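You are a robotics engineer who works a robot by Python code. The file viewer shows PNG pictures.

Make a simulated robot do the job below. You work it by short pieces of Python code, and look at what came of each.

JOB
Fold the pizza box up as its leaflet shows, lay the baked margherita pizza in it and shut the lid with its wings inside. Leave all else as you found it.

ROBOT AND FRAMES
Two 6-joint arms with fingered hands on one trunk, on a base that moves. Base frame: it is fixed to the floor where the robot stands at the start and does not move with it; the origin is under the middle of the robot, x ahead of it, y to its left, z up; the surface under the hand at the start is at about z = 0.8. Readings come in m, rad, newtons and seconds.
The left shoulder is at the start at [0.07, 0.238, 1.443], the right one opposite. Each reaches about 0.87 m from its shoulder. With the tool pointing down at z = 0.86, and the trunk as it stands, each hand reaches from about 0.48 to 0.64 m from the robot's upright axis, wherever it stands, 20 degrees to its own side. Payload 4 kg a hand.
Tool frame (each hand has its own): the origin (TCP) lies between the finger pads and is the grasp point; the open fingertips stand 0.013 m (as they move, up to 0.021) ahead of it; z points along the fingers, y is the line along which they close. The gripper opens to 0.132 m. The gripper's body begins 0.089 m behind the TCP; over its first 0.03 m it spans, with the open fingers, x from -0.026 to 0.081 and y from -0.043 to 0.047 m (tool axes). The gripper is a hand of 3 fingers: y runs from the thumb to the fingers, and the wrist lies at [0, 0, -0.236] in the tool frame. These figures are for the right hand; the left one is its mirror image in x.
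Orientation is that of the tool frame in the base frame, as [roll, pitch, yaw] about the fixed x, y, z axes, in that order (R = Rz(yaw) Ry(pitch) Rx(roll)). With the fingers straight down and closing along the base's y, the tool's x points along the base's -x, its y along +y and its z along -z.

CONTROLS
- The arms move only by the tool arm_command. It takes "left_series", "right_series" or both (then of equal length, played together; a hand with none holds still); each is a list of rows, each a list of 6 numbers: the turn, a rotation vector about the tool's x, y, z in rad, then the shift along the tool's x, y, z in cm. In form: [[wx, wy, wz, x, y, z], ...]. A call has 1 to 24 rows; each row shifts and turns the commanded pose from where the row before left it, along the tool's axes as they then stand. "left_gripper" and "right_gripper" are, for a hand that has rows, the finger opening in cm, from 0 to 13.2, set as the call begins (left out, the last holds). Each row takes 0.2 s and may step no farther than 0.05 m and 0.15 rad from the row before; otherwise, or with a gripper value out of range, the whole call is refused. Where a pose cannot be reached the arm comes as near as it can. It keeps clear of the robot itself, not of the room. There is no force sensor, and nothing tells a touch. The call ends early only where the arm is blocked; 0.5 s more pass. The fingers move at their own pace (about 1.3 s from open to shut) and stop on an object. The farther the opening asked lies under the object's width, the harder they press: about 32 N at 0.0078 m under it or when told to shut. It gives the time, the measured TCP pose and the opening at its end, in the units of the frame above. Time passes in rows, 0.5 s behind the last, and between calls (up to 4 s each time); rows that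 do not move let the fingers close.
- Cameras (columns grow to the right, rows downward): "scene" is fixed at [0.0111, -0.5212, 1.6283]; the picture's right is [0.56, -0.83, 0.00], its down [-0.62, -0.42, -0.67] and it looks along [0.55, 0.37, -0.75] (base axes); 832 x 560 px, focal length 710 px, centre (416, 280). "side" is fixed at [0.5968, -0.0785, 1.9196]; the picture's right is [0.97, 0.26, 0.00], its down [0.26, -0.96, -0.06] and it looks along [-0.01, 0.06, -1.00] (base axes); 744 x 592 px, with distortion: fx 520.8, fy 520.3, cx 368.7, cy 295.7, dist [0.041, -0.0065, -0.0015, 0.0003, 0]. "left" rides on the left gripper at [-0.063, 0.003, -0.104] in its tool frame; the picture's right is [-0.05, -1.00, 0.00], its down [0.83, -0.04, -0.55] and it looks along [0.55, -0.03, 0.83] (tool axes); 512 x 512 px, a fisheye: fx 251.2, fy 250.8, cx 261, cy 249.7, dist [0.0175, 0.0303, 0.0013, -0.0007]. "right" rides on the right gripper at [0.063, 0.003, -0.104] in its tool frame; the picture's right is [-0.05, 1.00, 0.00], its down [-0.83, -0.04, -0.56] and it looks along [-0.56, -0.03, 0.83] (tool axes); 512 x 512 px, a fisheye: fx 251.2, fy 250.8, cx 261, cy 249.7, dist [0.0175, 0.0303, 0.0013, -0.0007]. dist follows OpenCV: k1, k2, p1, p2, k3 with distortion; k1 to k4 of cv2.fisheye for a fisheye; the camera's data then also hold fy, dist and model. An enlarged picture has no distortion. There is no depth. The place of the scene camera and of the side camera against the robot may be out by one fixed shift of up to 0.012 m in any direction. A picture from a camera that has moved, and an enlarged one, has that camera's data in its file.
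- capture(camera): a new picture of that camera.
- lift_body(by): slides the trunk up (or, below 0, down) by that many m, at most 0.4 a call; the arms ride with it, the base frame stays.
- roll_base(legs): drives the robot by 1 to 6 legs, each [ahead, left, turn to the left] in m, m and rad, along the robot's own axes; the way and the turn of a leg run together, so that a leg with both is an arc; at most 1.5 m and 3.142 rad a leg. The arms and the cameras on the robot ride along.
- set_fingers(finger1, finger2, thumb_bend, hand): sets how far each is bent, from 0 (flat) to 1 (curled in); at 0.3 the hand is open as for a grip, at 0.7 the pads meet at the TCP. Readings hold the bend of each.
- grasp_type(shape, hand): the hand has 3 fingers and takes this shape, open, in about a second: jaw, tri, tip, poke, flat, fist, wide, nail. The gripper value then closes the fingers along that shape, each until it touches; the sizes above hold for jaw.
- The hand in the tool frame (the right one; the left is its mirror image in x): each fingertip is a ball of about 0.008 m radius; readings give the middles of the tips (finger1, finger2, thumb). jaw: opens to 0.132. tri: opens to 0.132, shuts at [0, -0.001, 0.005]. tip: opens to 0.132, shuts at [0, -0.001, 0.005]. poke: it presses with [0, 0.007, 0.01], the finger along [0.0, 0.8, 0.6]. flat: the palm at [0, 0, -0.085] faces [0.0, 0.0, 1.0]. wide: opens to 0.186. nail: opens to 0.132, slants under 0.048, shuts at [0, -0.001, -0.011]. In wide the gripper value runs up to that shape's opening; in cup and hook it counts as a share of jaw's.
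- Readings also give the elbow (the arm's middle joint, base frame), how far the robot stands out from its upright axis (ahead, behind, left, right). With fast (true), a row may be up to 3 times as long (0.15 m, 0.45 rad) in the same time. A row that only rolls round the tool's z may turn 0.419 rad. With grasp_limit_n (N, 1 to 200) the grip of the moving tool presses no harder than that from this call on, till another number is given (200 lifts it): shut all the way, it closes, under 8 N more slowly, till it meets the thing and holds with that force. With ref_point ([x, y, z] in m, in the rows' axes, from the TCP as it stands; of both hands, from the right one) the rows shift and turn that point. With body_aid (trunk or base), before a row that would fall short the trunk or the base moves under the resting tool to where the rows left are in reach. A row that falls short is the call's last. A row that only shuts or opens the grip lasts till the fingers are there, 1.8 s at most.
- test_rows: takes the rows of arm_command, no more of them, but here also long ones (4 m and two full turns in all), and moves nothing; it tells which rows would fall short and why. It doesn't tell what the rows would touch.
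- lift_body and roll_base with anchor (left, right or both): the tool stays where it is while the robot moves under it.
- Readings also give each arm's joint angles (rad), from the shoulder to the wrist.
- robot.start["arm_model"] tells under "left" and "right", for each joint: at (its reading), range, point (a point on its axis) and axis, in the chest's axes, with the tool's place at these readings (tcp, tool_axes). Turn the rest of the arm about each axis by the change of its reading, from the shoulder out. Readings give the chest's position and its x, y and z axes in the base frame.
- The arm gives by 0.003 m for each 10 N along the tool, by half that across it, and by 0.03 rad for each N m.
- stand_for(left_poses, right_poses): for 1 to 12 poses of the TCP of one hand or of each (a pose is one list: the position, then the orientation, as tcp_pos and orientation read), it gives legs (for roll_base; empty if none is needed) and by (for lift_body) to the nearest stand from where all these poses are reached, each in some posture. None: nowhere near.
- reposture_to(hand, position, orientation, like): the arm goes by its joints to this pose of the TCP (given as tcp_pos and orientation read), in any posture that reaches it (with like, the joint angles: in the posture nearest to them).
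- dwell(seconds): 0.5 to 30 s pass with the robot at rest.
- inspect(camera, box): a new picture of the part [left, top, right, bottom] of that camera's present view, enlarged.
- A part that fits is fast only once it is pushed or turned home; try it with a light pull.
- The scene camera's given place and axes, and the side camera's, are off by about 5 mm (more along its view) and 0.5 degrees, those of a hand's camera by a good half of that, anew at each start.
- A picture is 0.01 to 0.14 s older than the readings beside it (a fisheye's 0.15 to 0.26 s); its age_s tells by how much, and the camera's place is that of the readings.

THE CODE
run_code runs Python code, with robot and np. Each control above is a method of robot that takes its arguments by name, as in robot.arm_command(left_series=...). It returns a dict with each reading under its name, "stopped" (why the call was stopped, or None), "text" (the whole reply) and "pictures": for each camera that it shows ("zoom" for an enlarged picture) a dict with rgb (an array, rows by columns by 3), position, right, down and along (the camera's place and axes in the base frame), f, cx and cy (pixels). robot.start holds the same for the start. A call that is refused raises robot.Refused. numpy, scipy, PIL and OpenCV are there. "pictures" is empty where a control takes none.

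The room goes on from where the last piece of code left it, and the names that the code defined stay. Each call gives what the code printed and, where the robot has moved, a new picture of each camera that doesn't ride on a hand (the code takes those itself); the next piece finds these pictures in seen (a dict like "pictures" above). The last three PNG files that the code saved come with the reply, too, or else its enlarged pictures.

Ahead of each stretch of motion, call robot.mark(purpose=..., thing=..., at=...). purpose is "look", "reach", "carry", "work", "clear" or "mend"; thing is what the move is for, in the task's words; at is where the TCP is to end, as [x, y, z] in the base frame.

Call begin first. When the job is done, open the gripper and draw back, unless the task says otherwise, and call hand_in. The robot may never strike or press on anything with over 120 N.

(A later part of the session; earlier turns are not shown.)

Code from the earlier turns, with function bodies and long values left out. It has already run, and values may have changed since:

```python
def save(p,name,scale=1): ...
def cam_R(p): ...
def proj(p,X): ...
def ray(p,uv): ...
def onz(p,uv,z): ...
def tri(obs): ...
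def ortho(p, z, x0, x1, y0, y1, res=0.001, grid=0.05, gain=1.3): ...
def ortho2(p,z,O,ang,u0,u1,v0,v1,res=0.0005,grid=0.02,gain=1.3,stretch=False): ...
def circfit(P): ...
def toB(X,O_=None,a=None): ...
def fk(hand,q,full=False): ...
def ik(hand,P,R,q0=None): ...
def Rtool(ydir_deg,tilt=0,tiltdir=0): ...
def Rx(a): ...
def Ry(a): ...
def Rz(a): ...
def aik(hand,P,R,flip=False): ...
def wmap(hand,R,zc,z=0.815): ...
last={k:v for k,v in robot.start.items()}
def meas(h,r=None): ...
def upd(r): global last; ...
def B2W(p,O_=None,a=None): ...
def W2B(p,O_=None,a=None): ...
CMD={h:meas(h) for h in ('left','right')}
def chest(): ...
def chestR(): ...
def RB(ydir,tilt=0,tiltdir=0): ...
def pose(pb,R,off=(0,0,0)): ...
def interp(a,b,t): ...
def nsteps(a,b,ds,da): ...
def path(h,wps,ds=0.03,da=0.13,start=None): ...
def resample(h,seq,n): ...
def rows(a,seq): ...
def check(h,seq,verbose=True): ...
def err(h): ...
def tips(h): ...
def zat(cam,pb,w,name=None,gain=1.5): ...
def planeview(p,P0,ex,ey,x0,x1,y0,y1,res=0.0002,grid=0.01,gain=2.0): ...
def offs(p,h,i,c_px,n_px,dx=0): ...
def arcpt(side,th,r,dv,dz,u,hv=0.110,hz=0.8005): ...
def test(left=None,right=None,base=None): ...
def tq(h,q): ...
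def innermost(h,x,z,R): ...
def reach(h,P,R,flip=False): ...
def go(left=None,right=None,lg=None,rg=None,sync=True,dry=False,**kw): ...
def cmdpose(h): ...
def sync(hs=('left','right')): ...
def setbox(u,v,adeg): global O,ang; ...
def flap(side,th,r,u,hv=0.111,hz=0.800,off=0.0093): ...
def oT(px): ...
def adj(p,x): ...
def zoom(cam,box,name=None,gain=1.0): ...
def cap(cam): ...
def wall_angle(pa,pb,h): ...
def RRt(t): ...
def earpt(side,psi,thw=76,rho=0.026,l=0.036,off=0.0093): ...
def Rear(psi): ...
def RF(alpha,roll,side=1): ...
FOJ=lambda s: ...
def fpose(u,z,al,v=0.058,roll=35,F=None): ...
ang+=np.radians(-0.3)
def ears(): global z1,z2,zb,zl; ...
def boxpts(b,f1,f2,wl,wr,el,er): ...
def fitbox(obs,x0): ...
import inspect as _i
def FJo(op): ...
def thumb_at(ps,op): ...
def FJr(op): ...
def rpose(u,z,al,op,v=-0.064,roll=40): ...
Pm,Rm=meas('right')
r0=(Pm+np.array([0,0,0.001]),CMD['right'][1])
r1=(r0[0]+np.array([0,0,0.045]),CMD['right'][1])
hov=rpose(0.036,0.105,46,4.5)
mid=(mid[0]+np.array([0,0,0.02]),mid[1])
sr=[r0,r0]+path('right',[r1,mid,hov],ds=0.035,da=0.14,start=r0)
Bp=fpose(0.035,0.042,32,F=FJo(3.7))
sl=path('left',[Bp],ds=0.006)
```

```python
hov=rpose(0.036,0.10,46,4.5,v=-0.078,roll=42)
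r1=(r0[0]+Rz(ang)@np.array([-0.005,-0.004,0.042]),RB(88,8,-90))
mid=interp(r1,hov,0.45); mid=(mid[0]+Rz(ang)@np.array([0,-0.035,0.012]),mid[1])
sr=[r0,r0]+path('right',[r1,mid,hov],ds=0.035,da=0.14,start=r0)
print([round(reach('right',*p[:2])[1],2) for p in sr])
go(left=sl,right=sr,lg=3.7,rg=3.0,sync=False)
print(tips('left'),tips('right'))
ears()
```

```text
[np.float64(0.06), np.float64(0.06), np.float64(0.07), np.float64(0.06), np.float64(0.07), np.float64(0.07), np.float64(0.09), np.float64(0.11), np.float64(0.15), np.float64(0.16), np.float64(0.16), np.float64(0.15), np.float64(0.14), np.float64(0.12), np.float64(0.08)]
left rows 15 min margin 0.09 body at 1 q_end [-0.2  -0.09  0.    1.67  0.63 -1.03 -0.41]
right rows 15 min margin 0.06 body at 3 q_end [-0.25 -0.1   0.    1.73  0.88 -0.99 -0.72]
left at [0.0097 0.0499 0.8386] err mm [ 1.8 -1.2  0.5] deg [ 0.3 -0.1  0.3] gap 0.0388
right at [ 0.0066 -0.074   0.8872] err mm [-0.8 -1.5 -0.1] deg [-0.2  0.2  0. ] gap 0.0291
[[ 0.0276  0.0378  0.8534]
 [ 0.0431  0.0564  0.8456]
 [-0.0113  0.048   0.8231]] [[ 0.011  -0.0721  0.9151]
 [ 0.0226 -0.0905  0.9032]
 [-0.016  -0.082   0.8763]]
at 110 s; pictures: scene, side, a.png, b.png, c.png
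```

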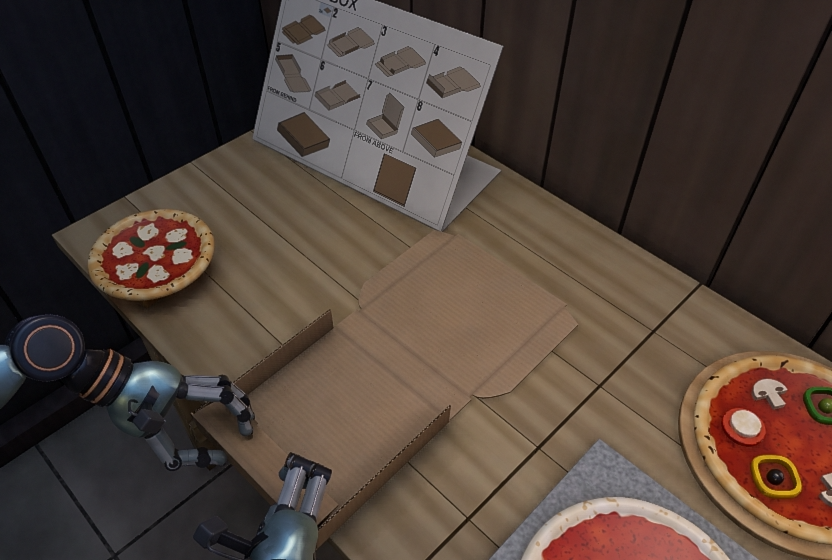

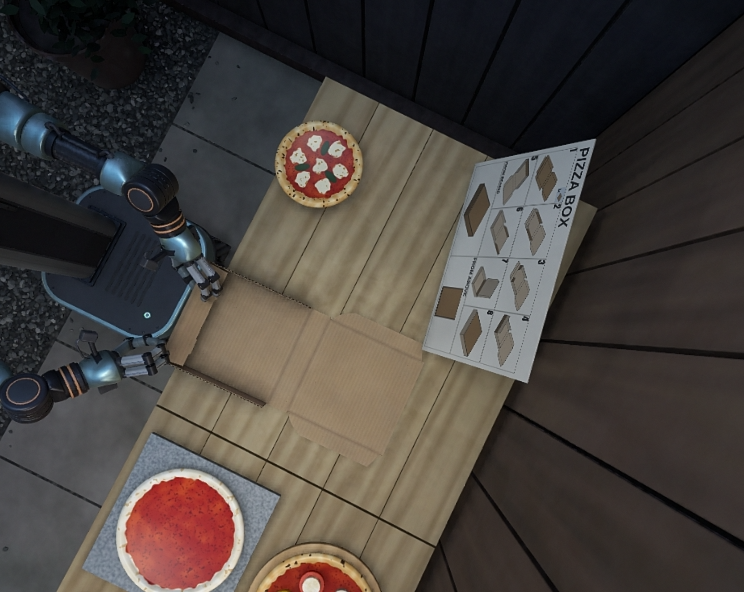

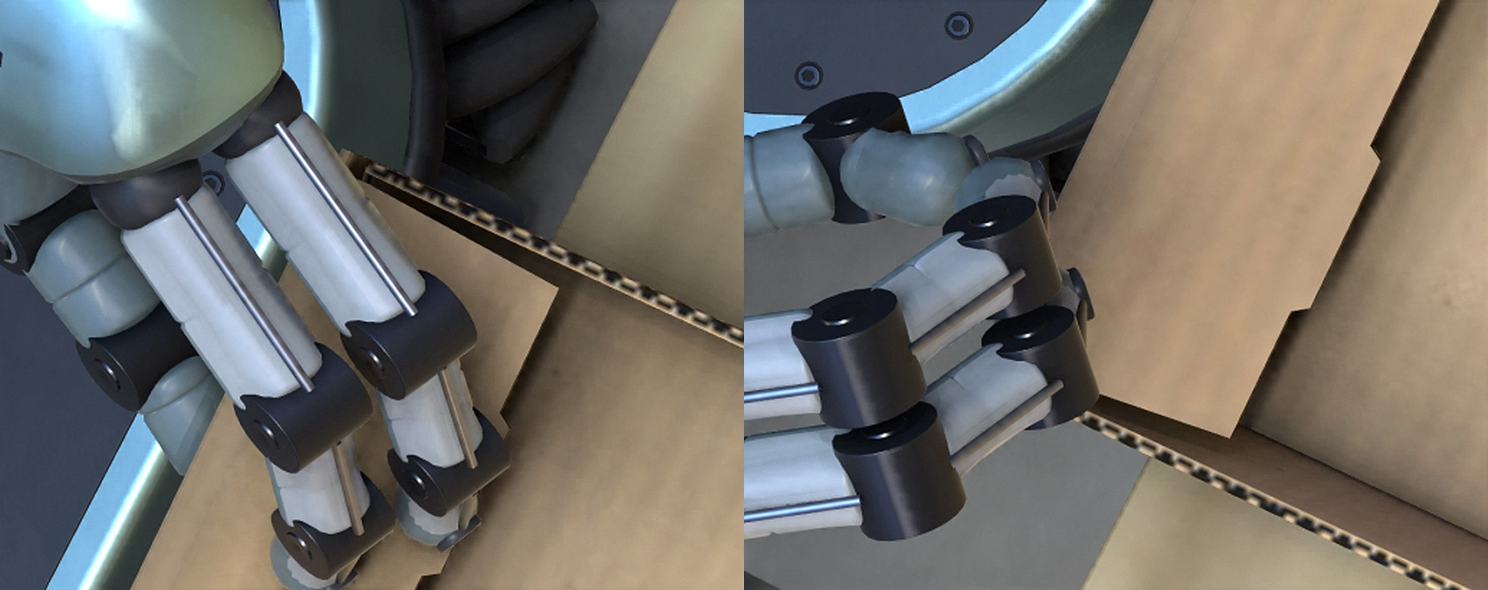

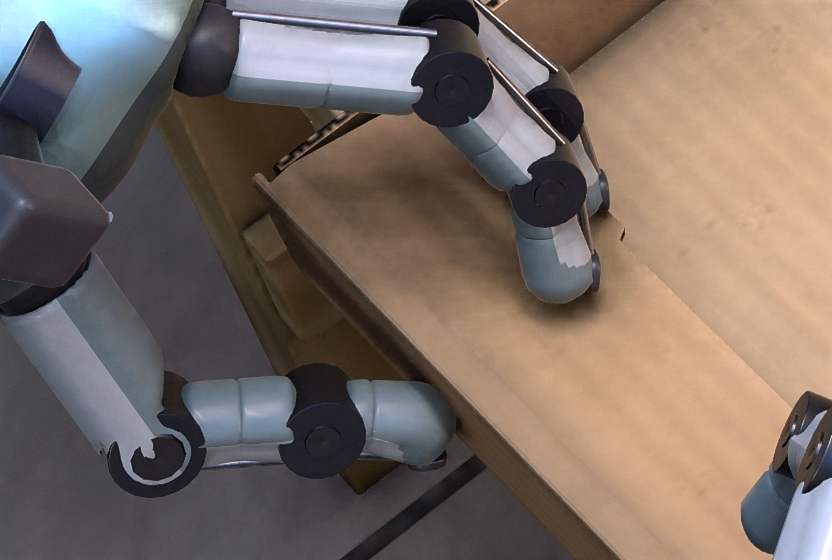

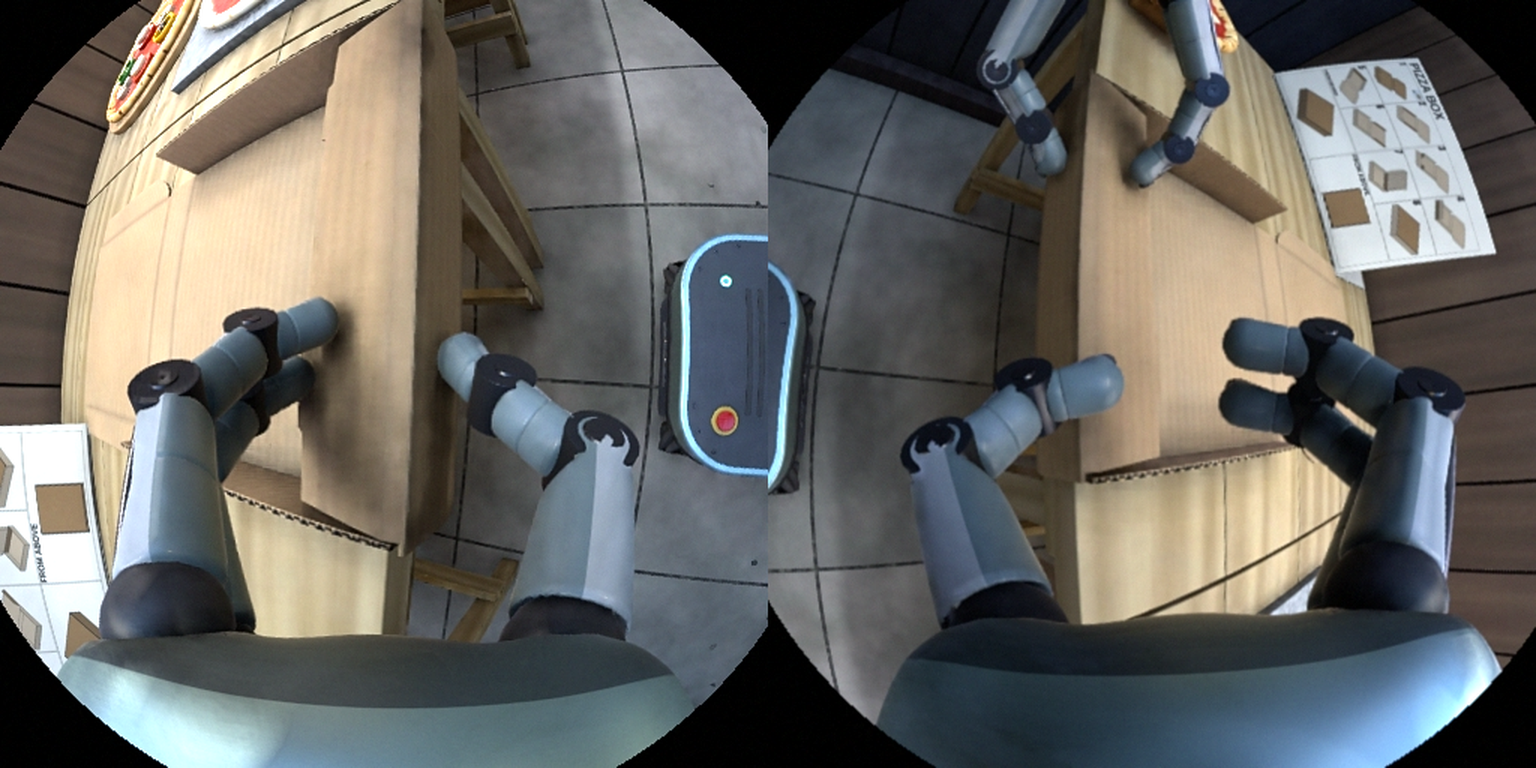

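```python
upd(robot.grasp_type(shape='jaw',hand='right'))
p1=rpose(0.037,0.064,43,4.2,v=-0.066); p2=rpose(0.036,0.047,41,4.2)
robot.mark(purpose='reach',thing='inner panel of the front wall',at=list(map(float,p2[0])))
sync()
sr=path('right',[p1+(0.012,),p2+(0.006,)])
go(right=sr,rg=4.2)
print(tips('left'),tips('right'))
ears()
```

```text
left cmd [0.008  0.0491 0.8382] err [1.7 0.9 0.4] [ 0.22 -0.13  0.35]
right cmd [ 0.0069 -0.072   0.8868] err [-0.5 -1.8  0.3] [-0.16  0.17  0.2 ]
right rows 6 min margin 0.03 body at 2 q_end [-0.21 -0.15  0.    1.58  0.8  -0.94 -0.72]
left at [0.0097 0.05   0.8387] err mm [1.7 0.9 0.5] deg [ 0.2 -0.1  0.4] gap 0.0384
right at [ 0.0082 -0.0581  0.8375] err mm [ 0.5 -0.  -0.2] deg [ 0.1  0.2 -0. ] gap 0.0456
[[ 0.0275  0.0379  0.8535]
 [ 0.0431  0.0565  0.8457]
 [-0.0106  0.0471  0.8219]] [[ 0.0281 -0.0456  0.8591]
 [ 0.0381 -0.0629  0.8467]
 [-0.0152 -0.0542  0.8119]]
at 113 s; pictures: scene, side, a.png, b.png, c.png
```

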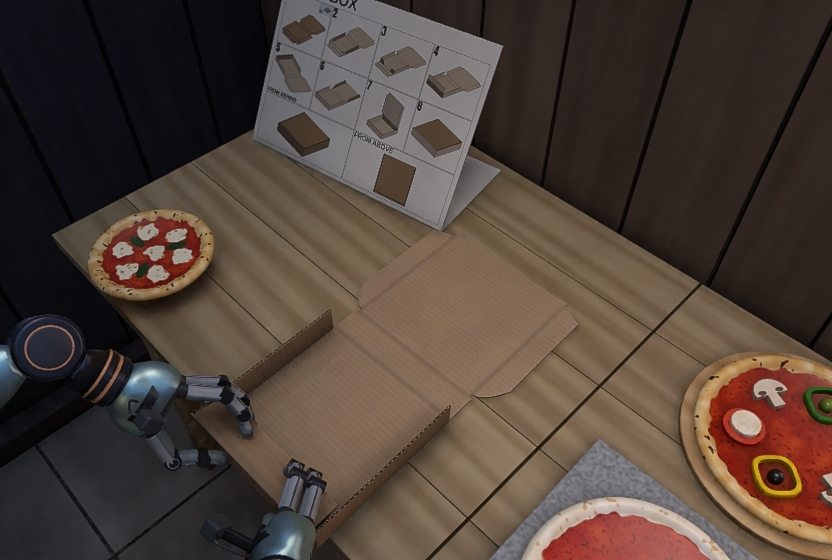

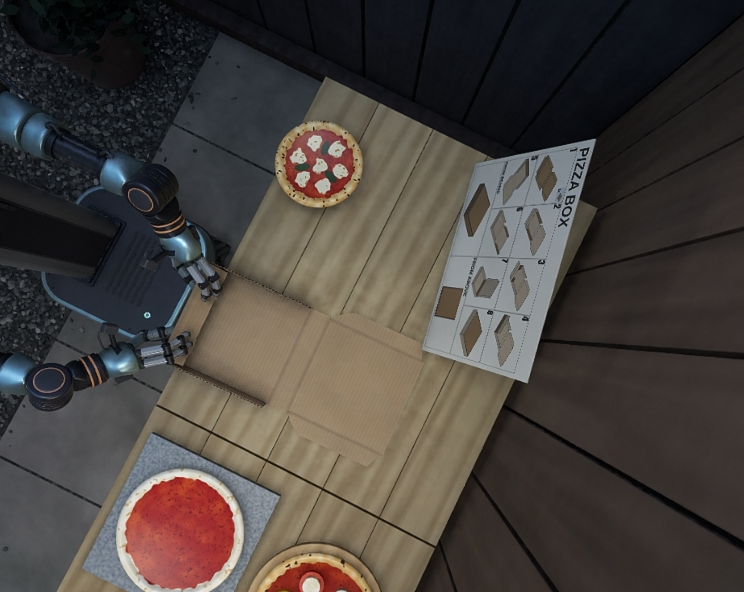

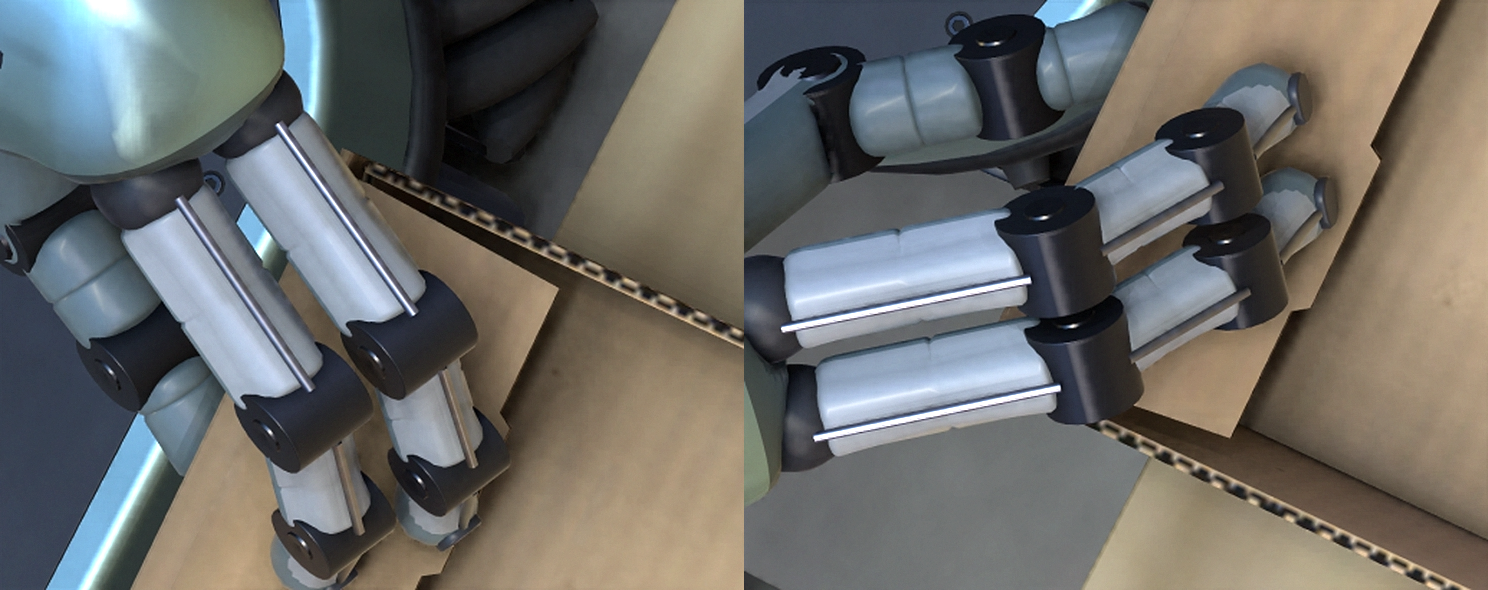

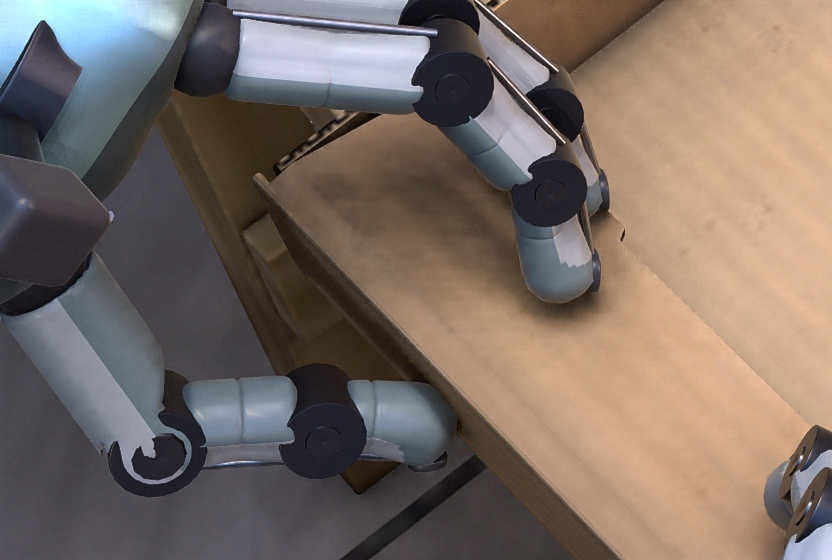

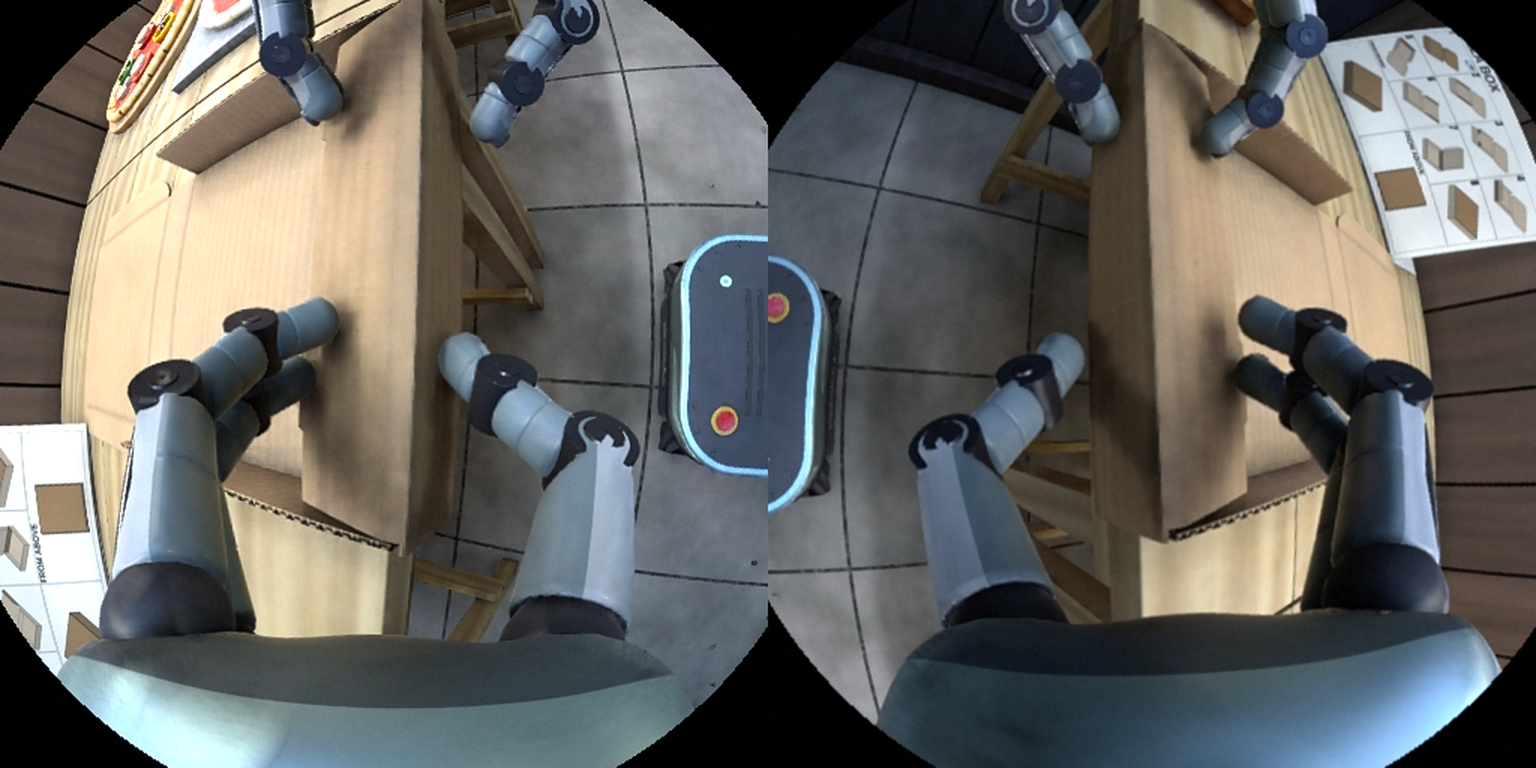

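```python
r=robot.capture(camera='right')
print(r['text'][:1500])
print(last['right_fingertips'],last['right_bend'],last['left_fingertips'],last['left_bend'])
```

```text
taken
[[0.0117, 0.0292, 0.0055], [-0.0118, 0.0287, 0.0065], [0.0003, -0.0345, 0.0056]] [0.57, 0.57, 0.55] [[-0.0117, 0.0229, 0.0044], [0.012, 0.032, 0.0061], [-0.0004, -0.0262, 0.0044]] [0.61, 0.55, 0.59]
at 113 s; pictures: none, as the robot has not moved
```

```python
R1=rpose(0.036,0.041,37,3.6); R2=rpose(0.0335,0.029,31,3.4)
L1=fpose(0.036,0.046,33,F=FJo(3.4)); L2=fpose(0.0335,0.029,30,F=FJo(3.4))
print(thumb_at(R2,3.4),thumb_at(L2,3.4))
sr=[R1,R1]+path('right',[R2],ds=0.004,start=R1); sl=[L1,L1]+path('left',[L2],ds=0.005,start=L1)
robot.mark(purpose='work',thing='inner panel of the front wall',at=list(map(float,R2[0])))
go(left=sl,right=sr,lg=3.2,rg=3.2)
print(tips('left'),tips('right'))
ears()
```

```text
[-0.0131 -0.0558  0.8114] [-0.013   0.049   0.8115]
left rows 6 min margin 0.09 body at 0 q_end [-0.19 -0.08  0.    1.63  0.63 -1.04 -0.4 ]
right rows 6 min margin 0.03 body at 0 q_end [-0.14 -0.14  0.    1.54  0.7  -1.06 -0.52]
left at [0.0065 0.0509 0.8295] err mm [-1.1 -0.2  2.7] deg [-0.2 -0.4  0.3] gap 0.0301
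right at [ 0.0079 -0.0585  0.8281] err mm [ 0.5 -0.5  1.3] deg [-0.1 -0.4 -0.2] gap 0.0306
[[ 0.0215  0.0389  0.8428]
 [ 0.0325  0.058   0.8324]
 [-0.0101  0.0483  0.8165]] [[ 0.0214 -0.0473  0.8422]
 [ 0.0338 -0.064   0.83  ]
 [-0.0094 -0.0561  0.8145]]
at 114 s; pictures: scene, side, a.png, b.png, c.png
```

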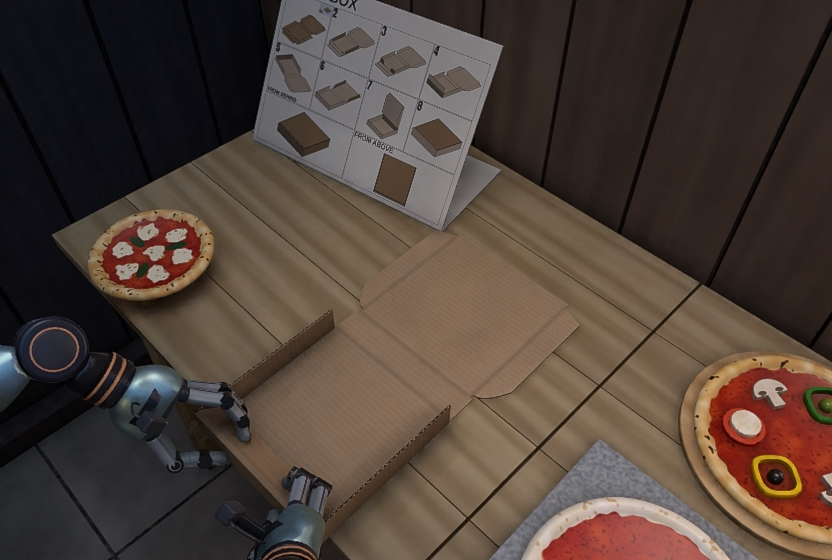

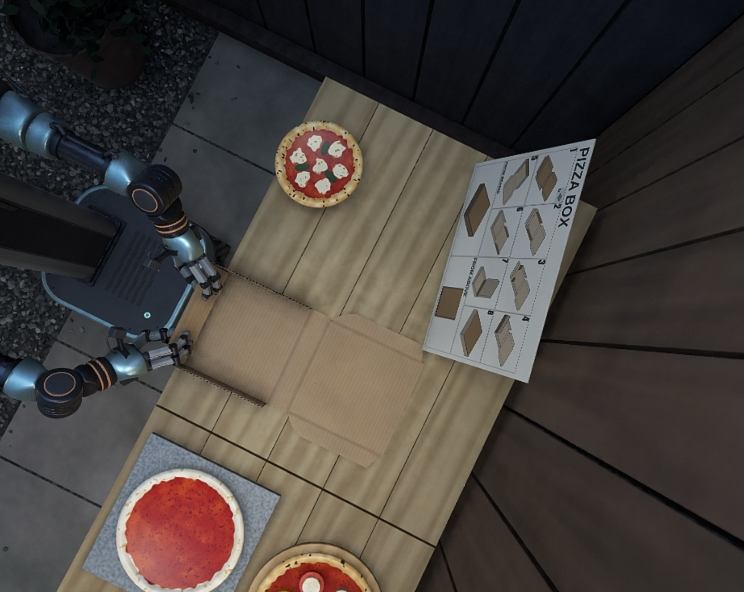

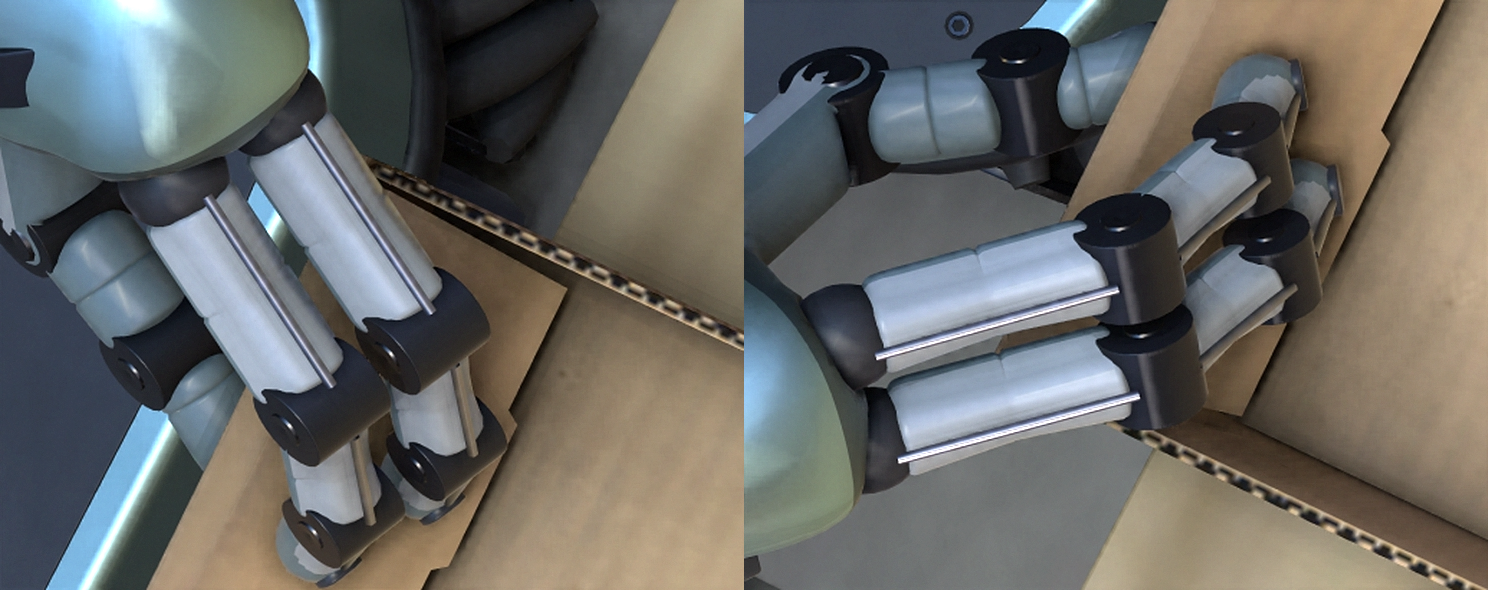

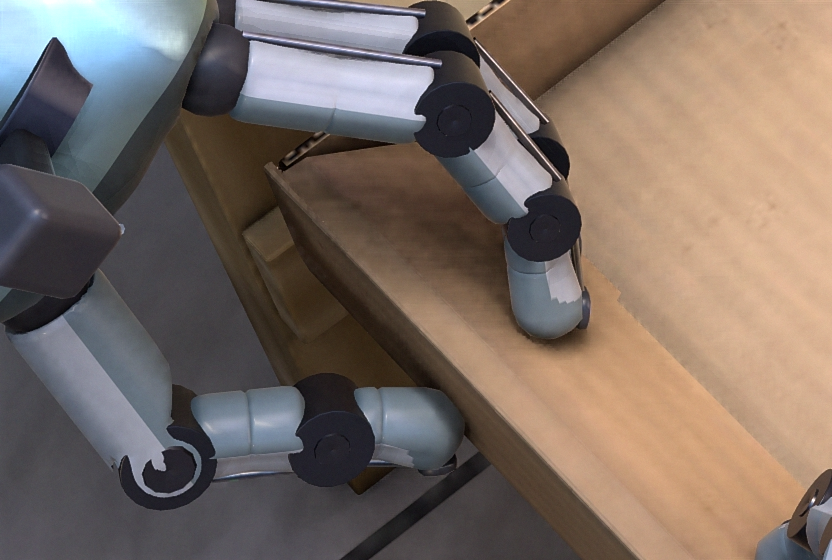

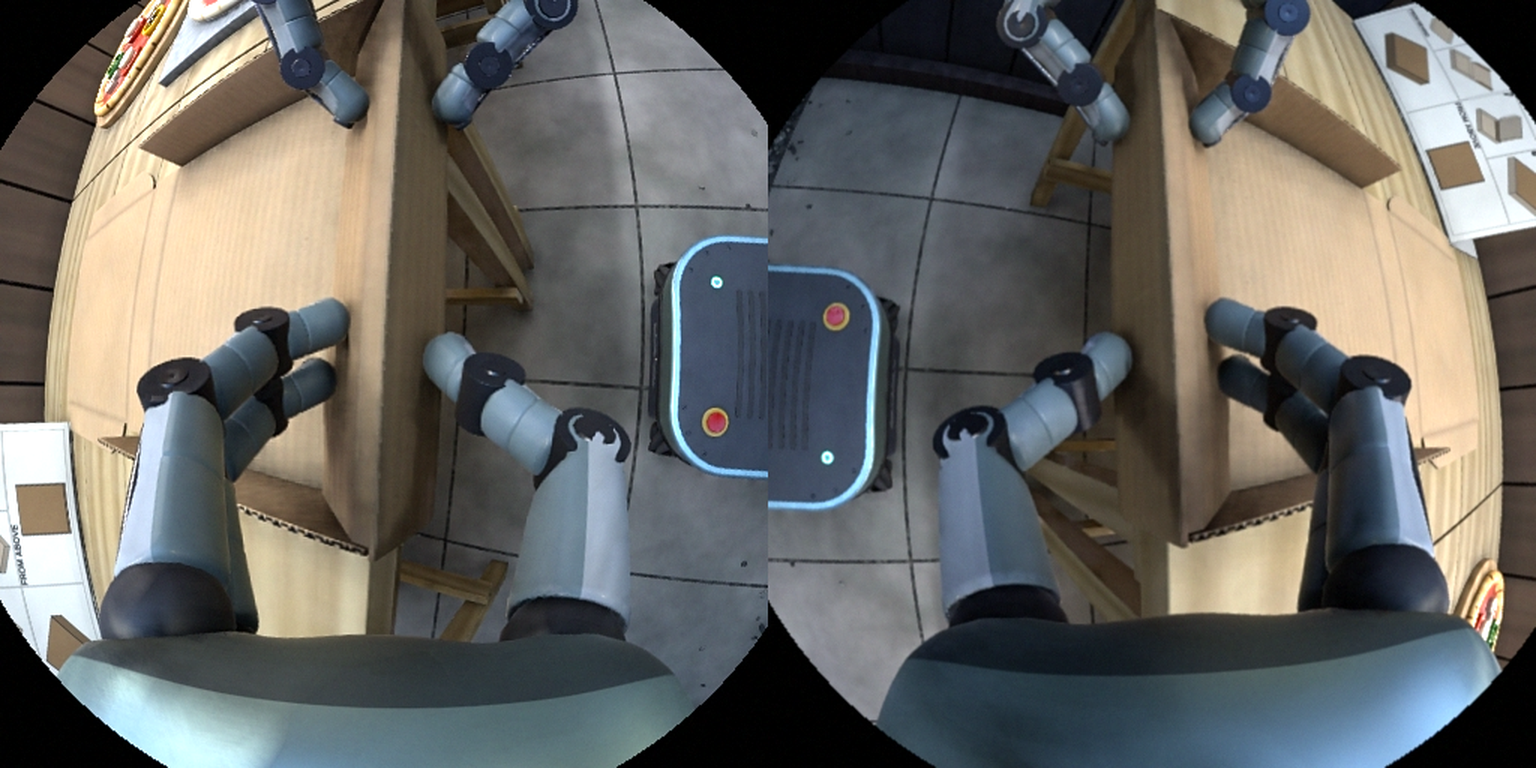

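```python
R3=rpose(0.0265,0.020,16,2.1); L3=fpose(0.0265,0.020,16,F=FJo(2.1))
print(thumb_at(R3,2.1),thumb_at(L3,2.1))
robot.mark(purpose='work',thing='inner panel of the front wall',at=list(map(float,R3[0])))
go(left=path('left',[L3],ds=0.005,da=0.1),right=path('right',[R3],ds=0.005,da=0.1),lg=2.0,rg=2.0)
print(tips('left'),tips('right'))
ears()
```

```text
[-0.0105 -0.0558  0.8186] [-0.0103  0.049   0.8179]
left rows 3 min margin 0.10 body at 0 q_end [-0.07 -0.08  0.    1.58  0.56 -1.28 -0.18]
right rows 3 min margin 0.04 body at 0 q_end [-0.02 -0.14  0.    1.48  0.6  -1.29 -0.26]
left at [0.0077 0.0495 0.8242] err mm [ 0.5 -1.5 -1.7] deg [-0.1  0.3  0.1] gap 0.023
right at [ 0.0072 -0.0576  0.8265] err mm [0.2 0.4 0.1] deg [-0.1 -0.  -0.1] gap 0.0203
[[ 0.021   0.0389  0.8324]
 [ 0.028   0.0576  0.8192]
 [-0.0079  0.0485  0.8187]] [[ 0.0189 -0.046   0.8346]
 [ 0.0242 -0.064   0.8205]
 [-0.0095 -0.0574  0.8202]]
at 116 s; pictures: scene, side, a.png, b.png, c.png
```

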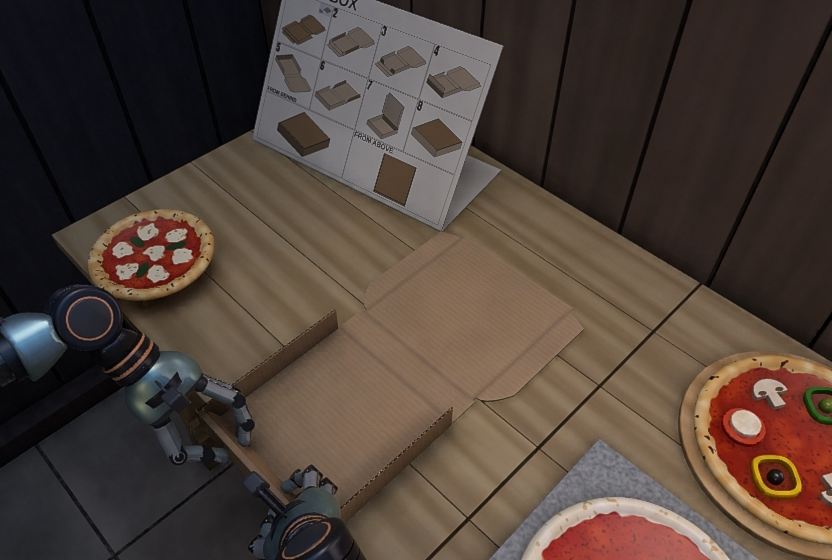

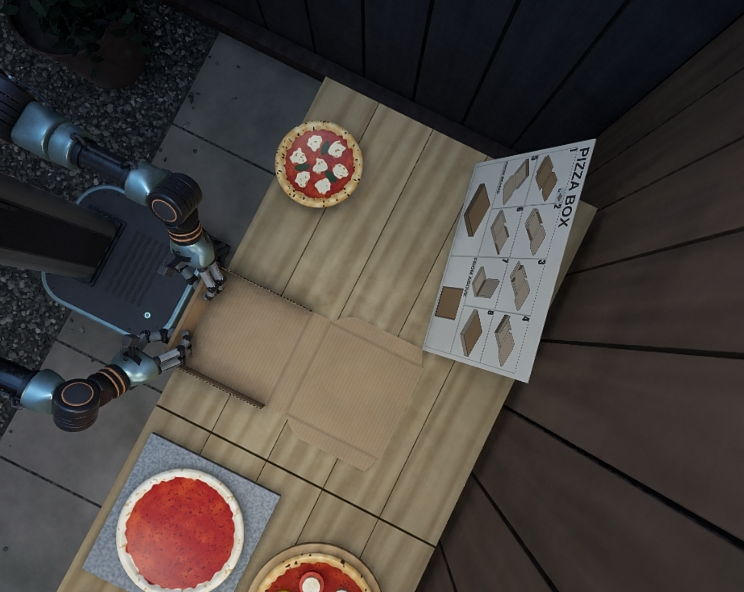

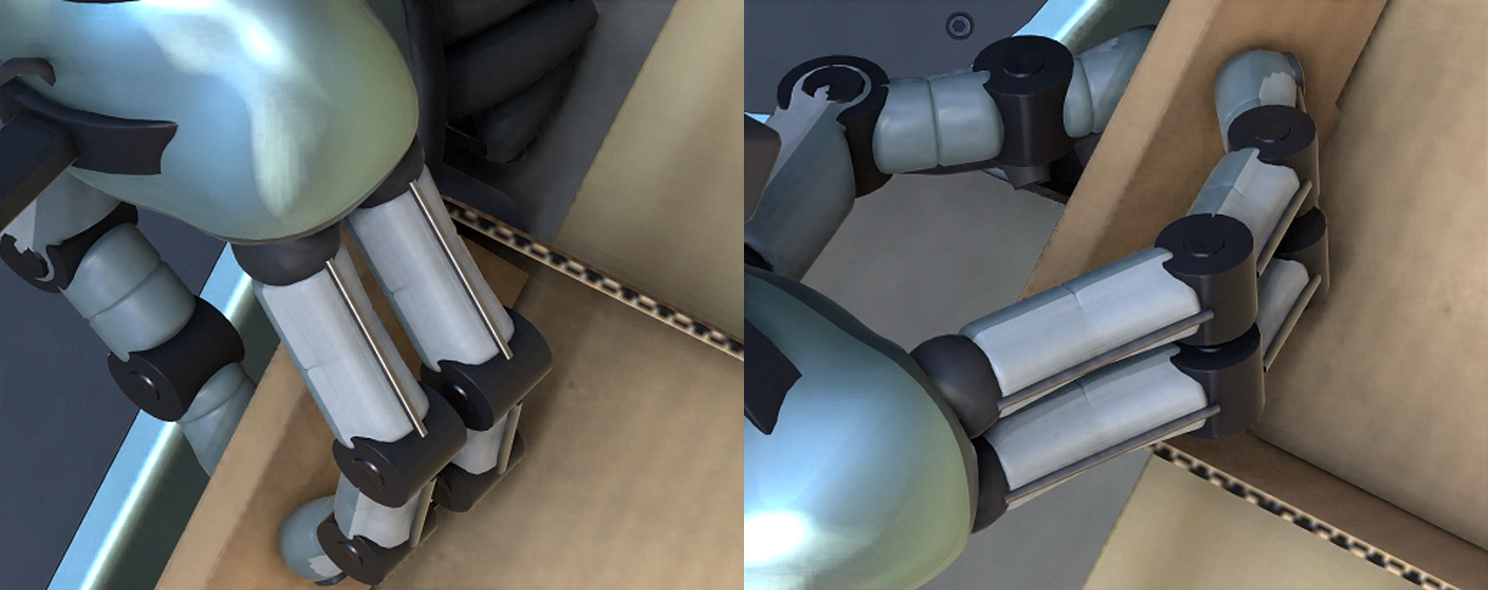

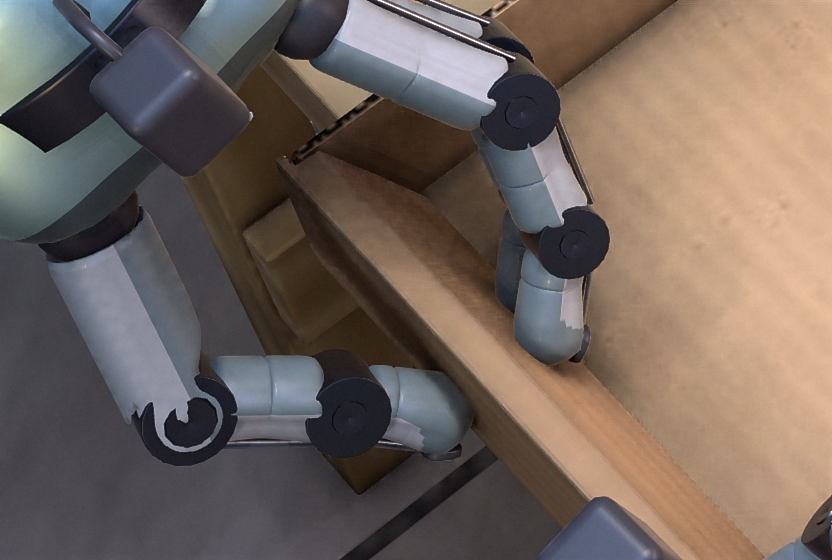

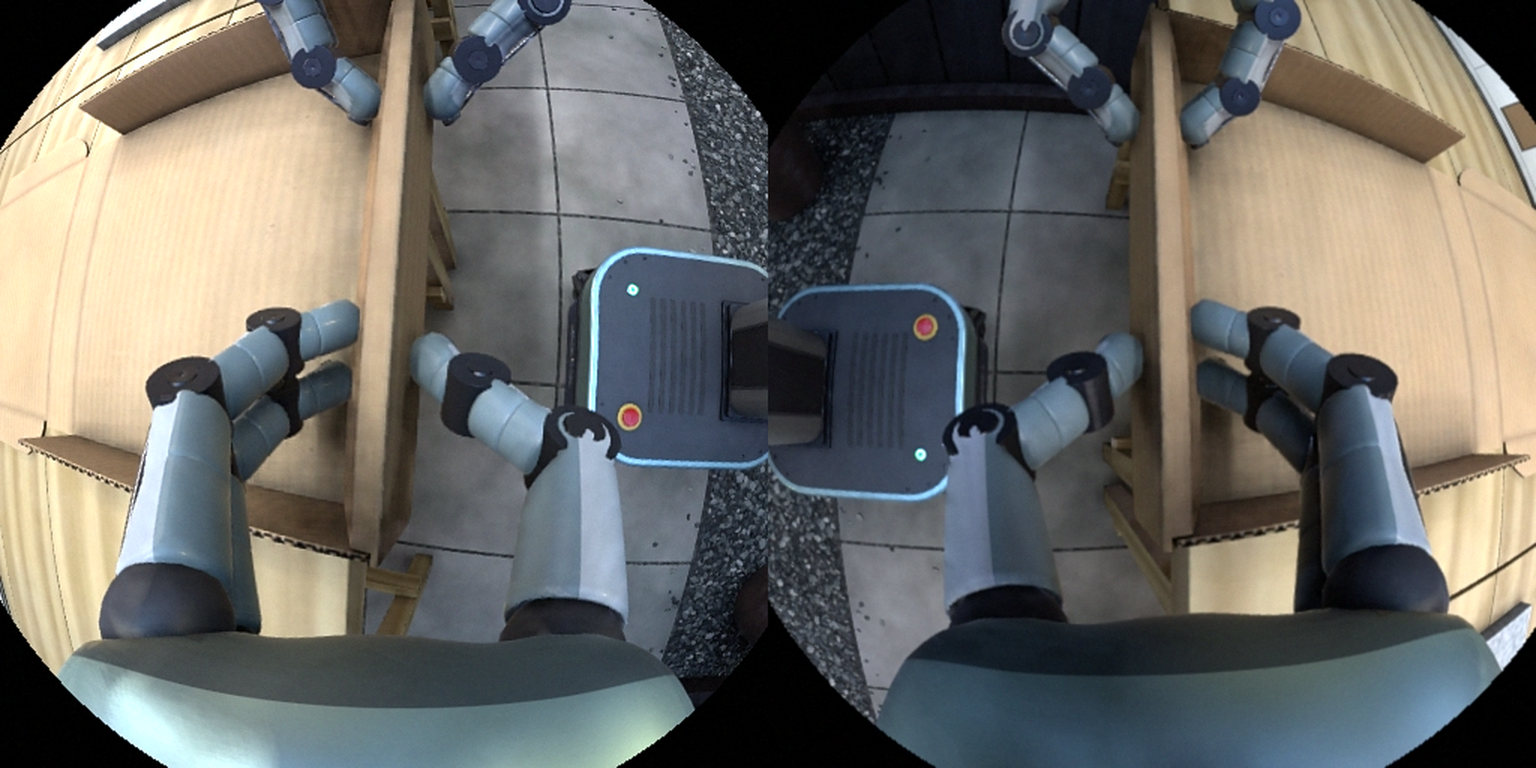

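```python
L4=pose([0.0035,0.0505,0.8255],RF(4,35)); R4=pose([0.002,-0.058,0.8265],RF(4,40,-1))
robot.mark(purpose='work',thing='tabs of the front wall',at=list(map(float,R4[0])))
sl=path('left',[L4],ds=0.002,da=0.08); sr=path('right',[R4],ds=0.002,da=0.08)
go(left=sl+[L4]*2,right=sr+[R4]*2,lg=0,rg=0)
print(tips('left'),tips('right'))
ears()
```

```text
left rows 5 min margin 0.10 body at 0 q_end [ 0.04 -0.07  0.    1.48  0.54 -1.45 -0.05]
right rows 5 min margin 0.05 body at 0 q_end [ 0.08 -0.13  0.    1.39  0.58 -1.44 -0.11]
left at [0.0062 0.051  0.8269] err mm [2.7 0.5 1.4] deg [ 0.1 -0.6 -0. ] gap 0.0182
right at [ 0.0034 -0.0586  0.8269] err mm [ 1.4 -0.6  0.4] deg [-0.1 -0.6 -0.1] gap 0.017
[[ 0.0174  0.0401  0.832 ]
 [ 0.024   0.0584  0.8183]
 [-0.0096  0.0489  0.8233]] [[ 0.0134 -0.048   0.8329]
 [ 0.0189 -0.0649  0.8176]
 [-0.0127 -0.057   0.8238]]
at 117 s; pictures: scene, side, a.png, b.png, c.png
```

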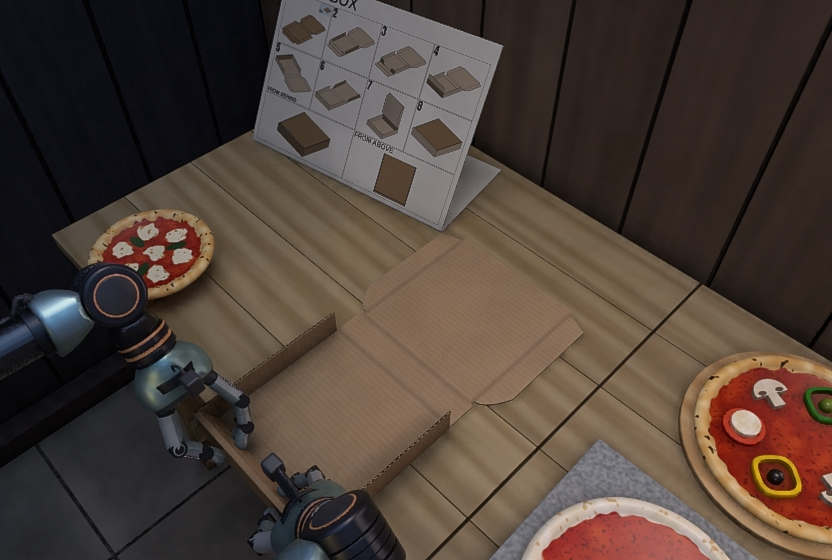

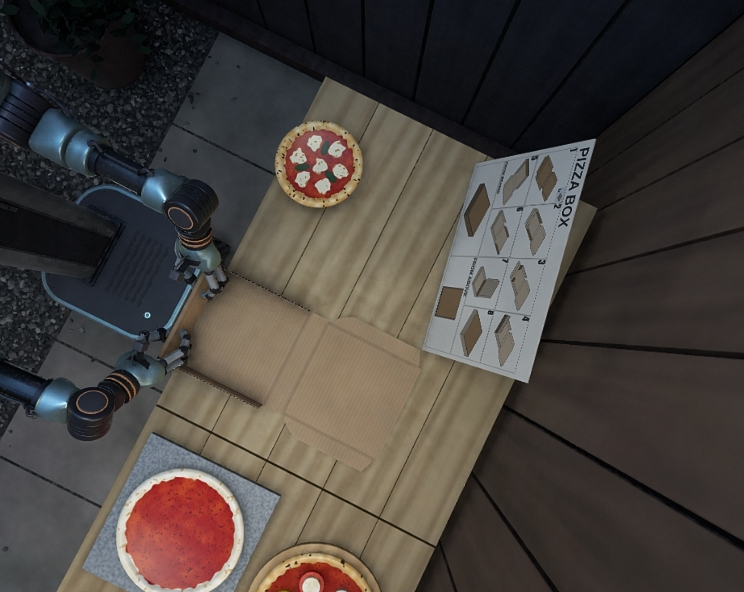

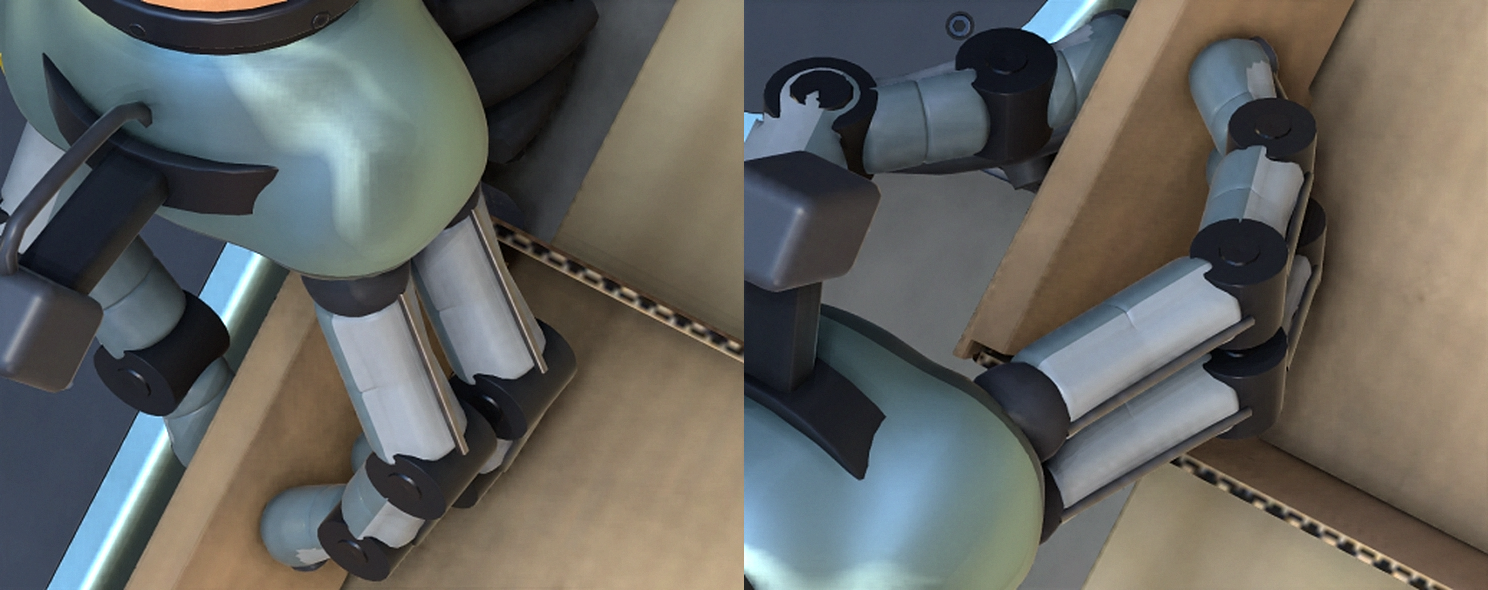

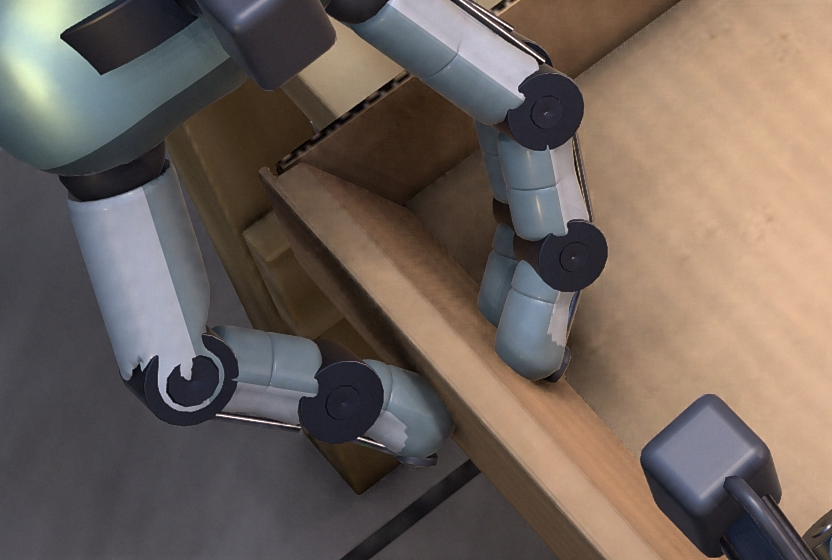

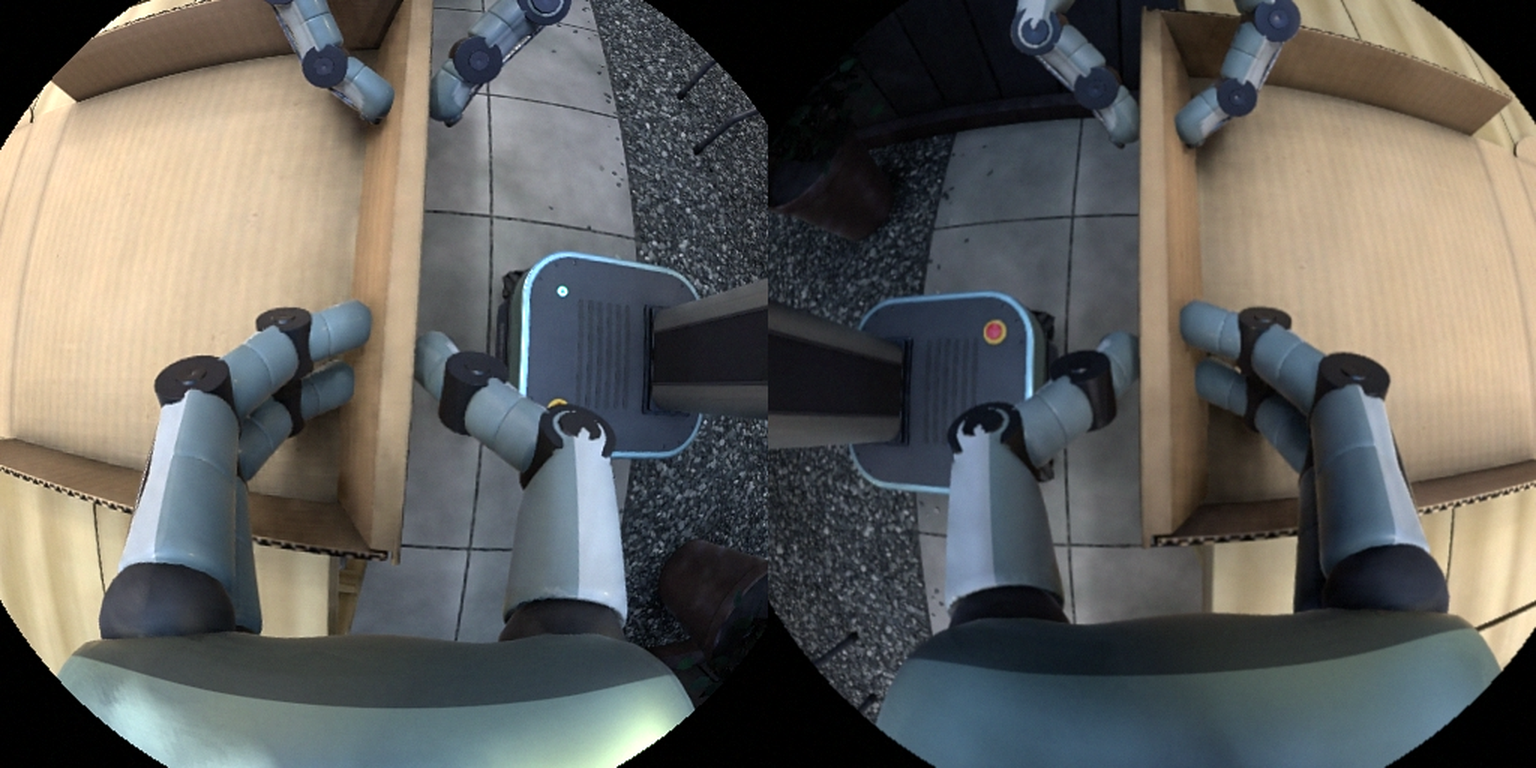

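```python
za=zat('side',[0.012,-0.03,0.81],45,'a.png',1.8)
zb=zat('scene',[0.012,0.04,0.81],70,'b.png',2)
zc=zoom('left',[190,120,310,240],'c.png',2)
print(last['left_fingertips'],last['left_bend'],last['right_fingertips'],last['right_bend'])
```

```text
[[-0.0113, 0.0116, 0.0028], [0.0118, 0.017, 0.004], [-0.0004, -0.016, 0.0031]] [0.69, 0.65, 0.65] [[0.0115, 0.0104, 0.0028], [-0.0116, 0.0147, 0.004], [0.0, -0.0163, 0.0024]] [0.7, 0.66, 0.64]
at 117 s; pictures: a.png, b.png, c.png
```

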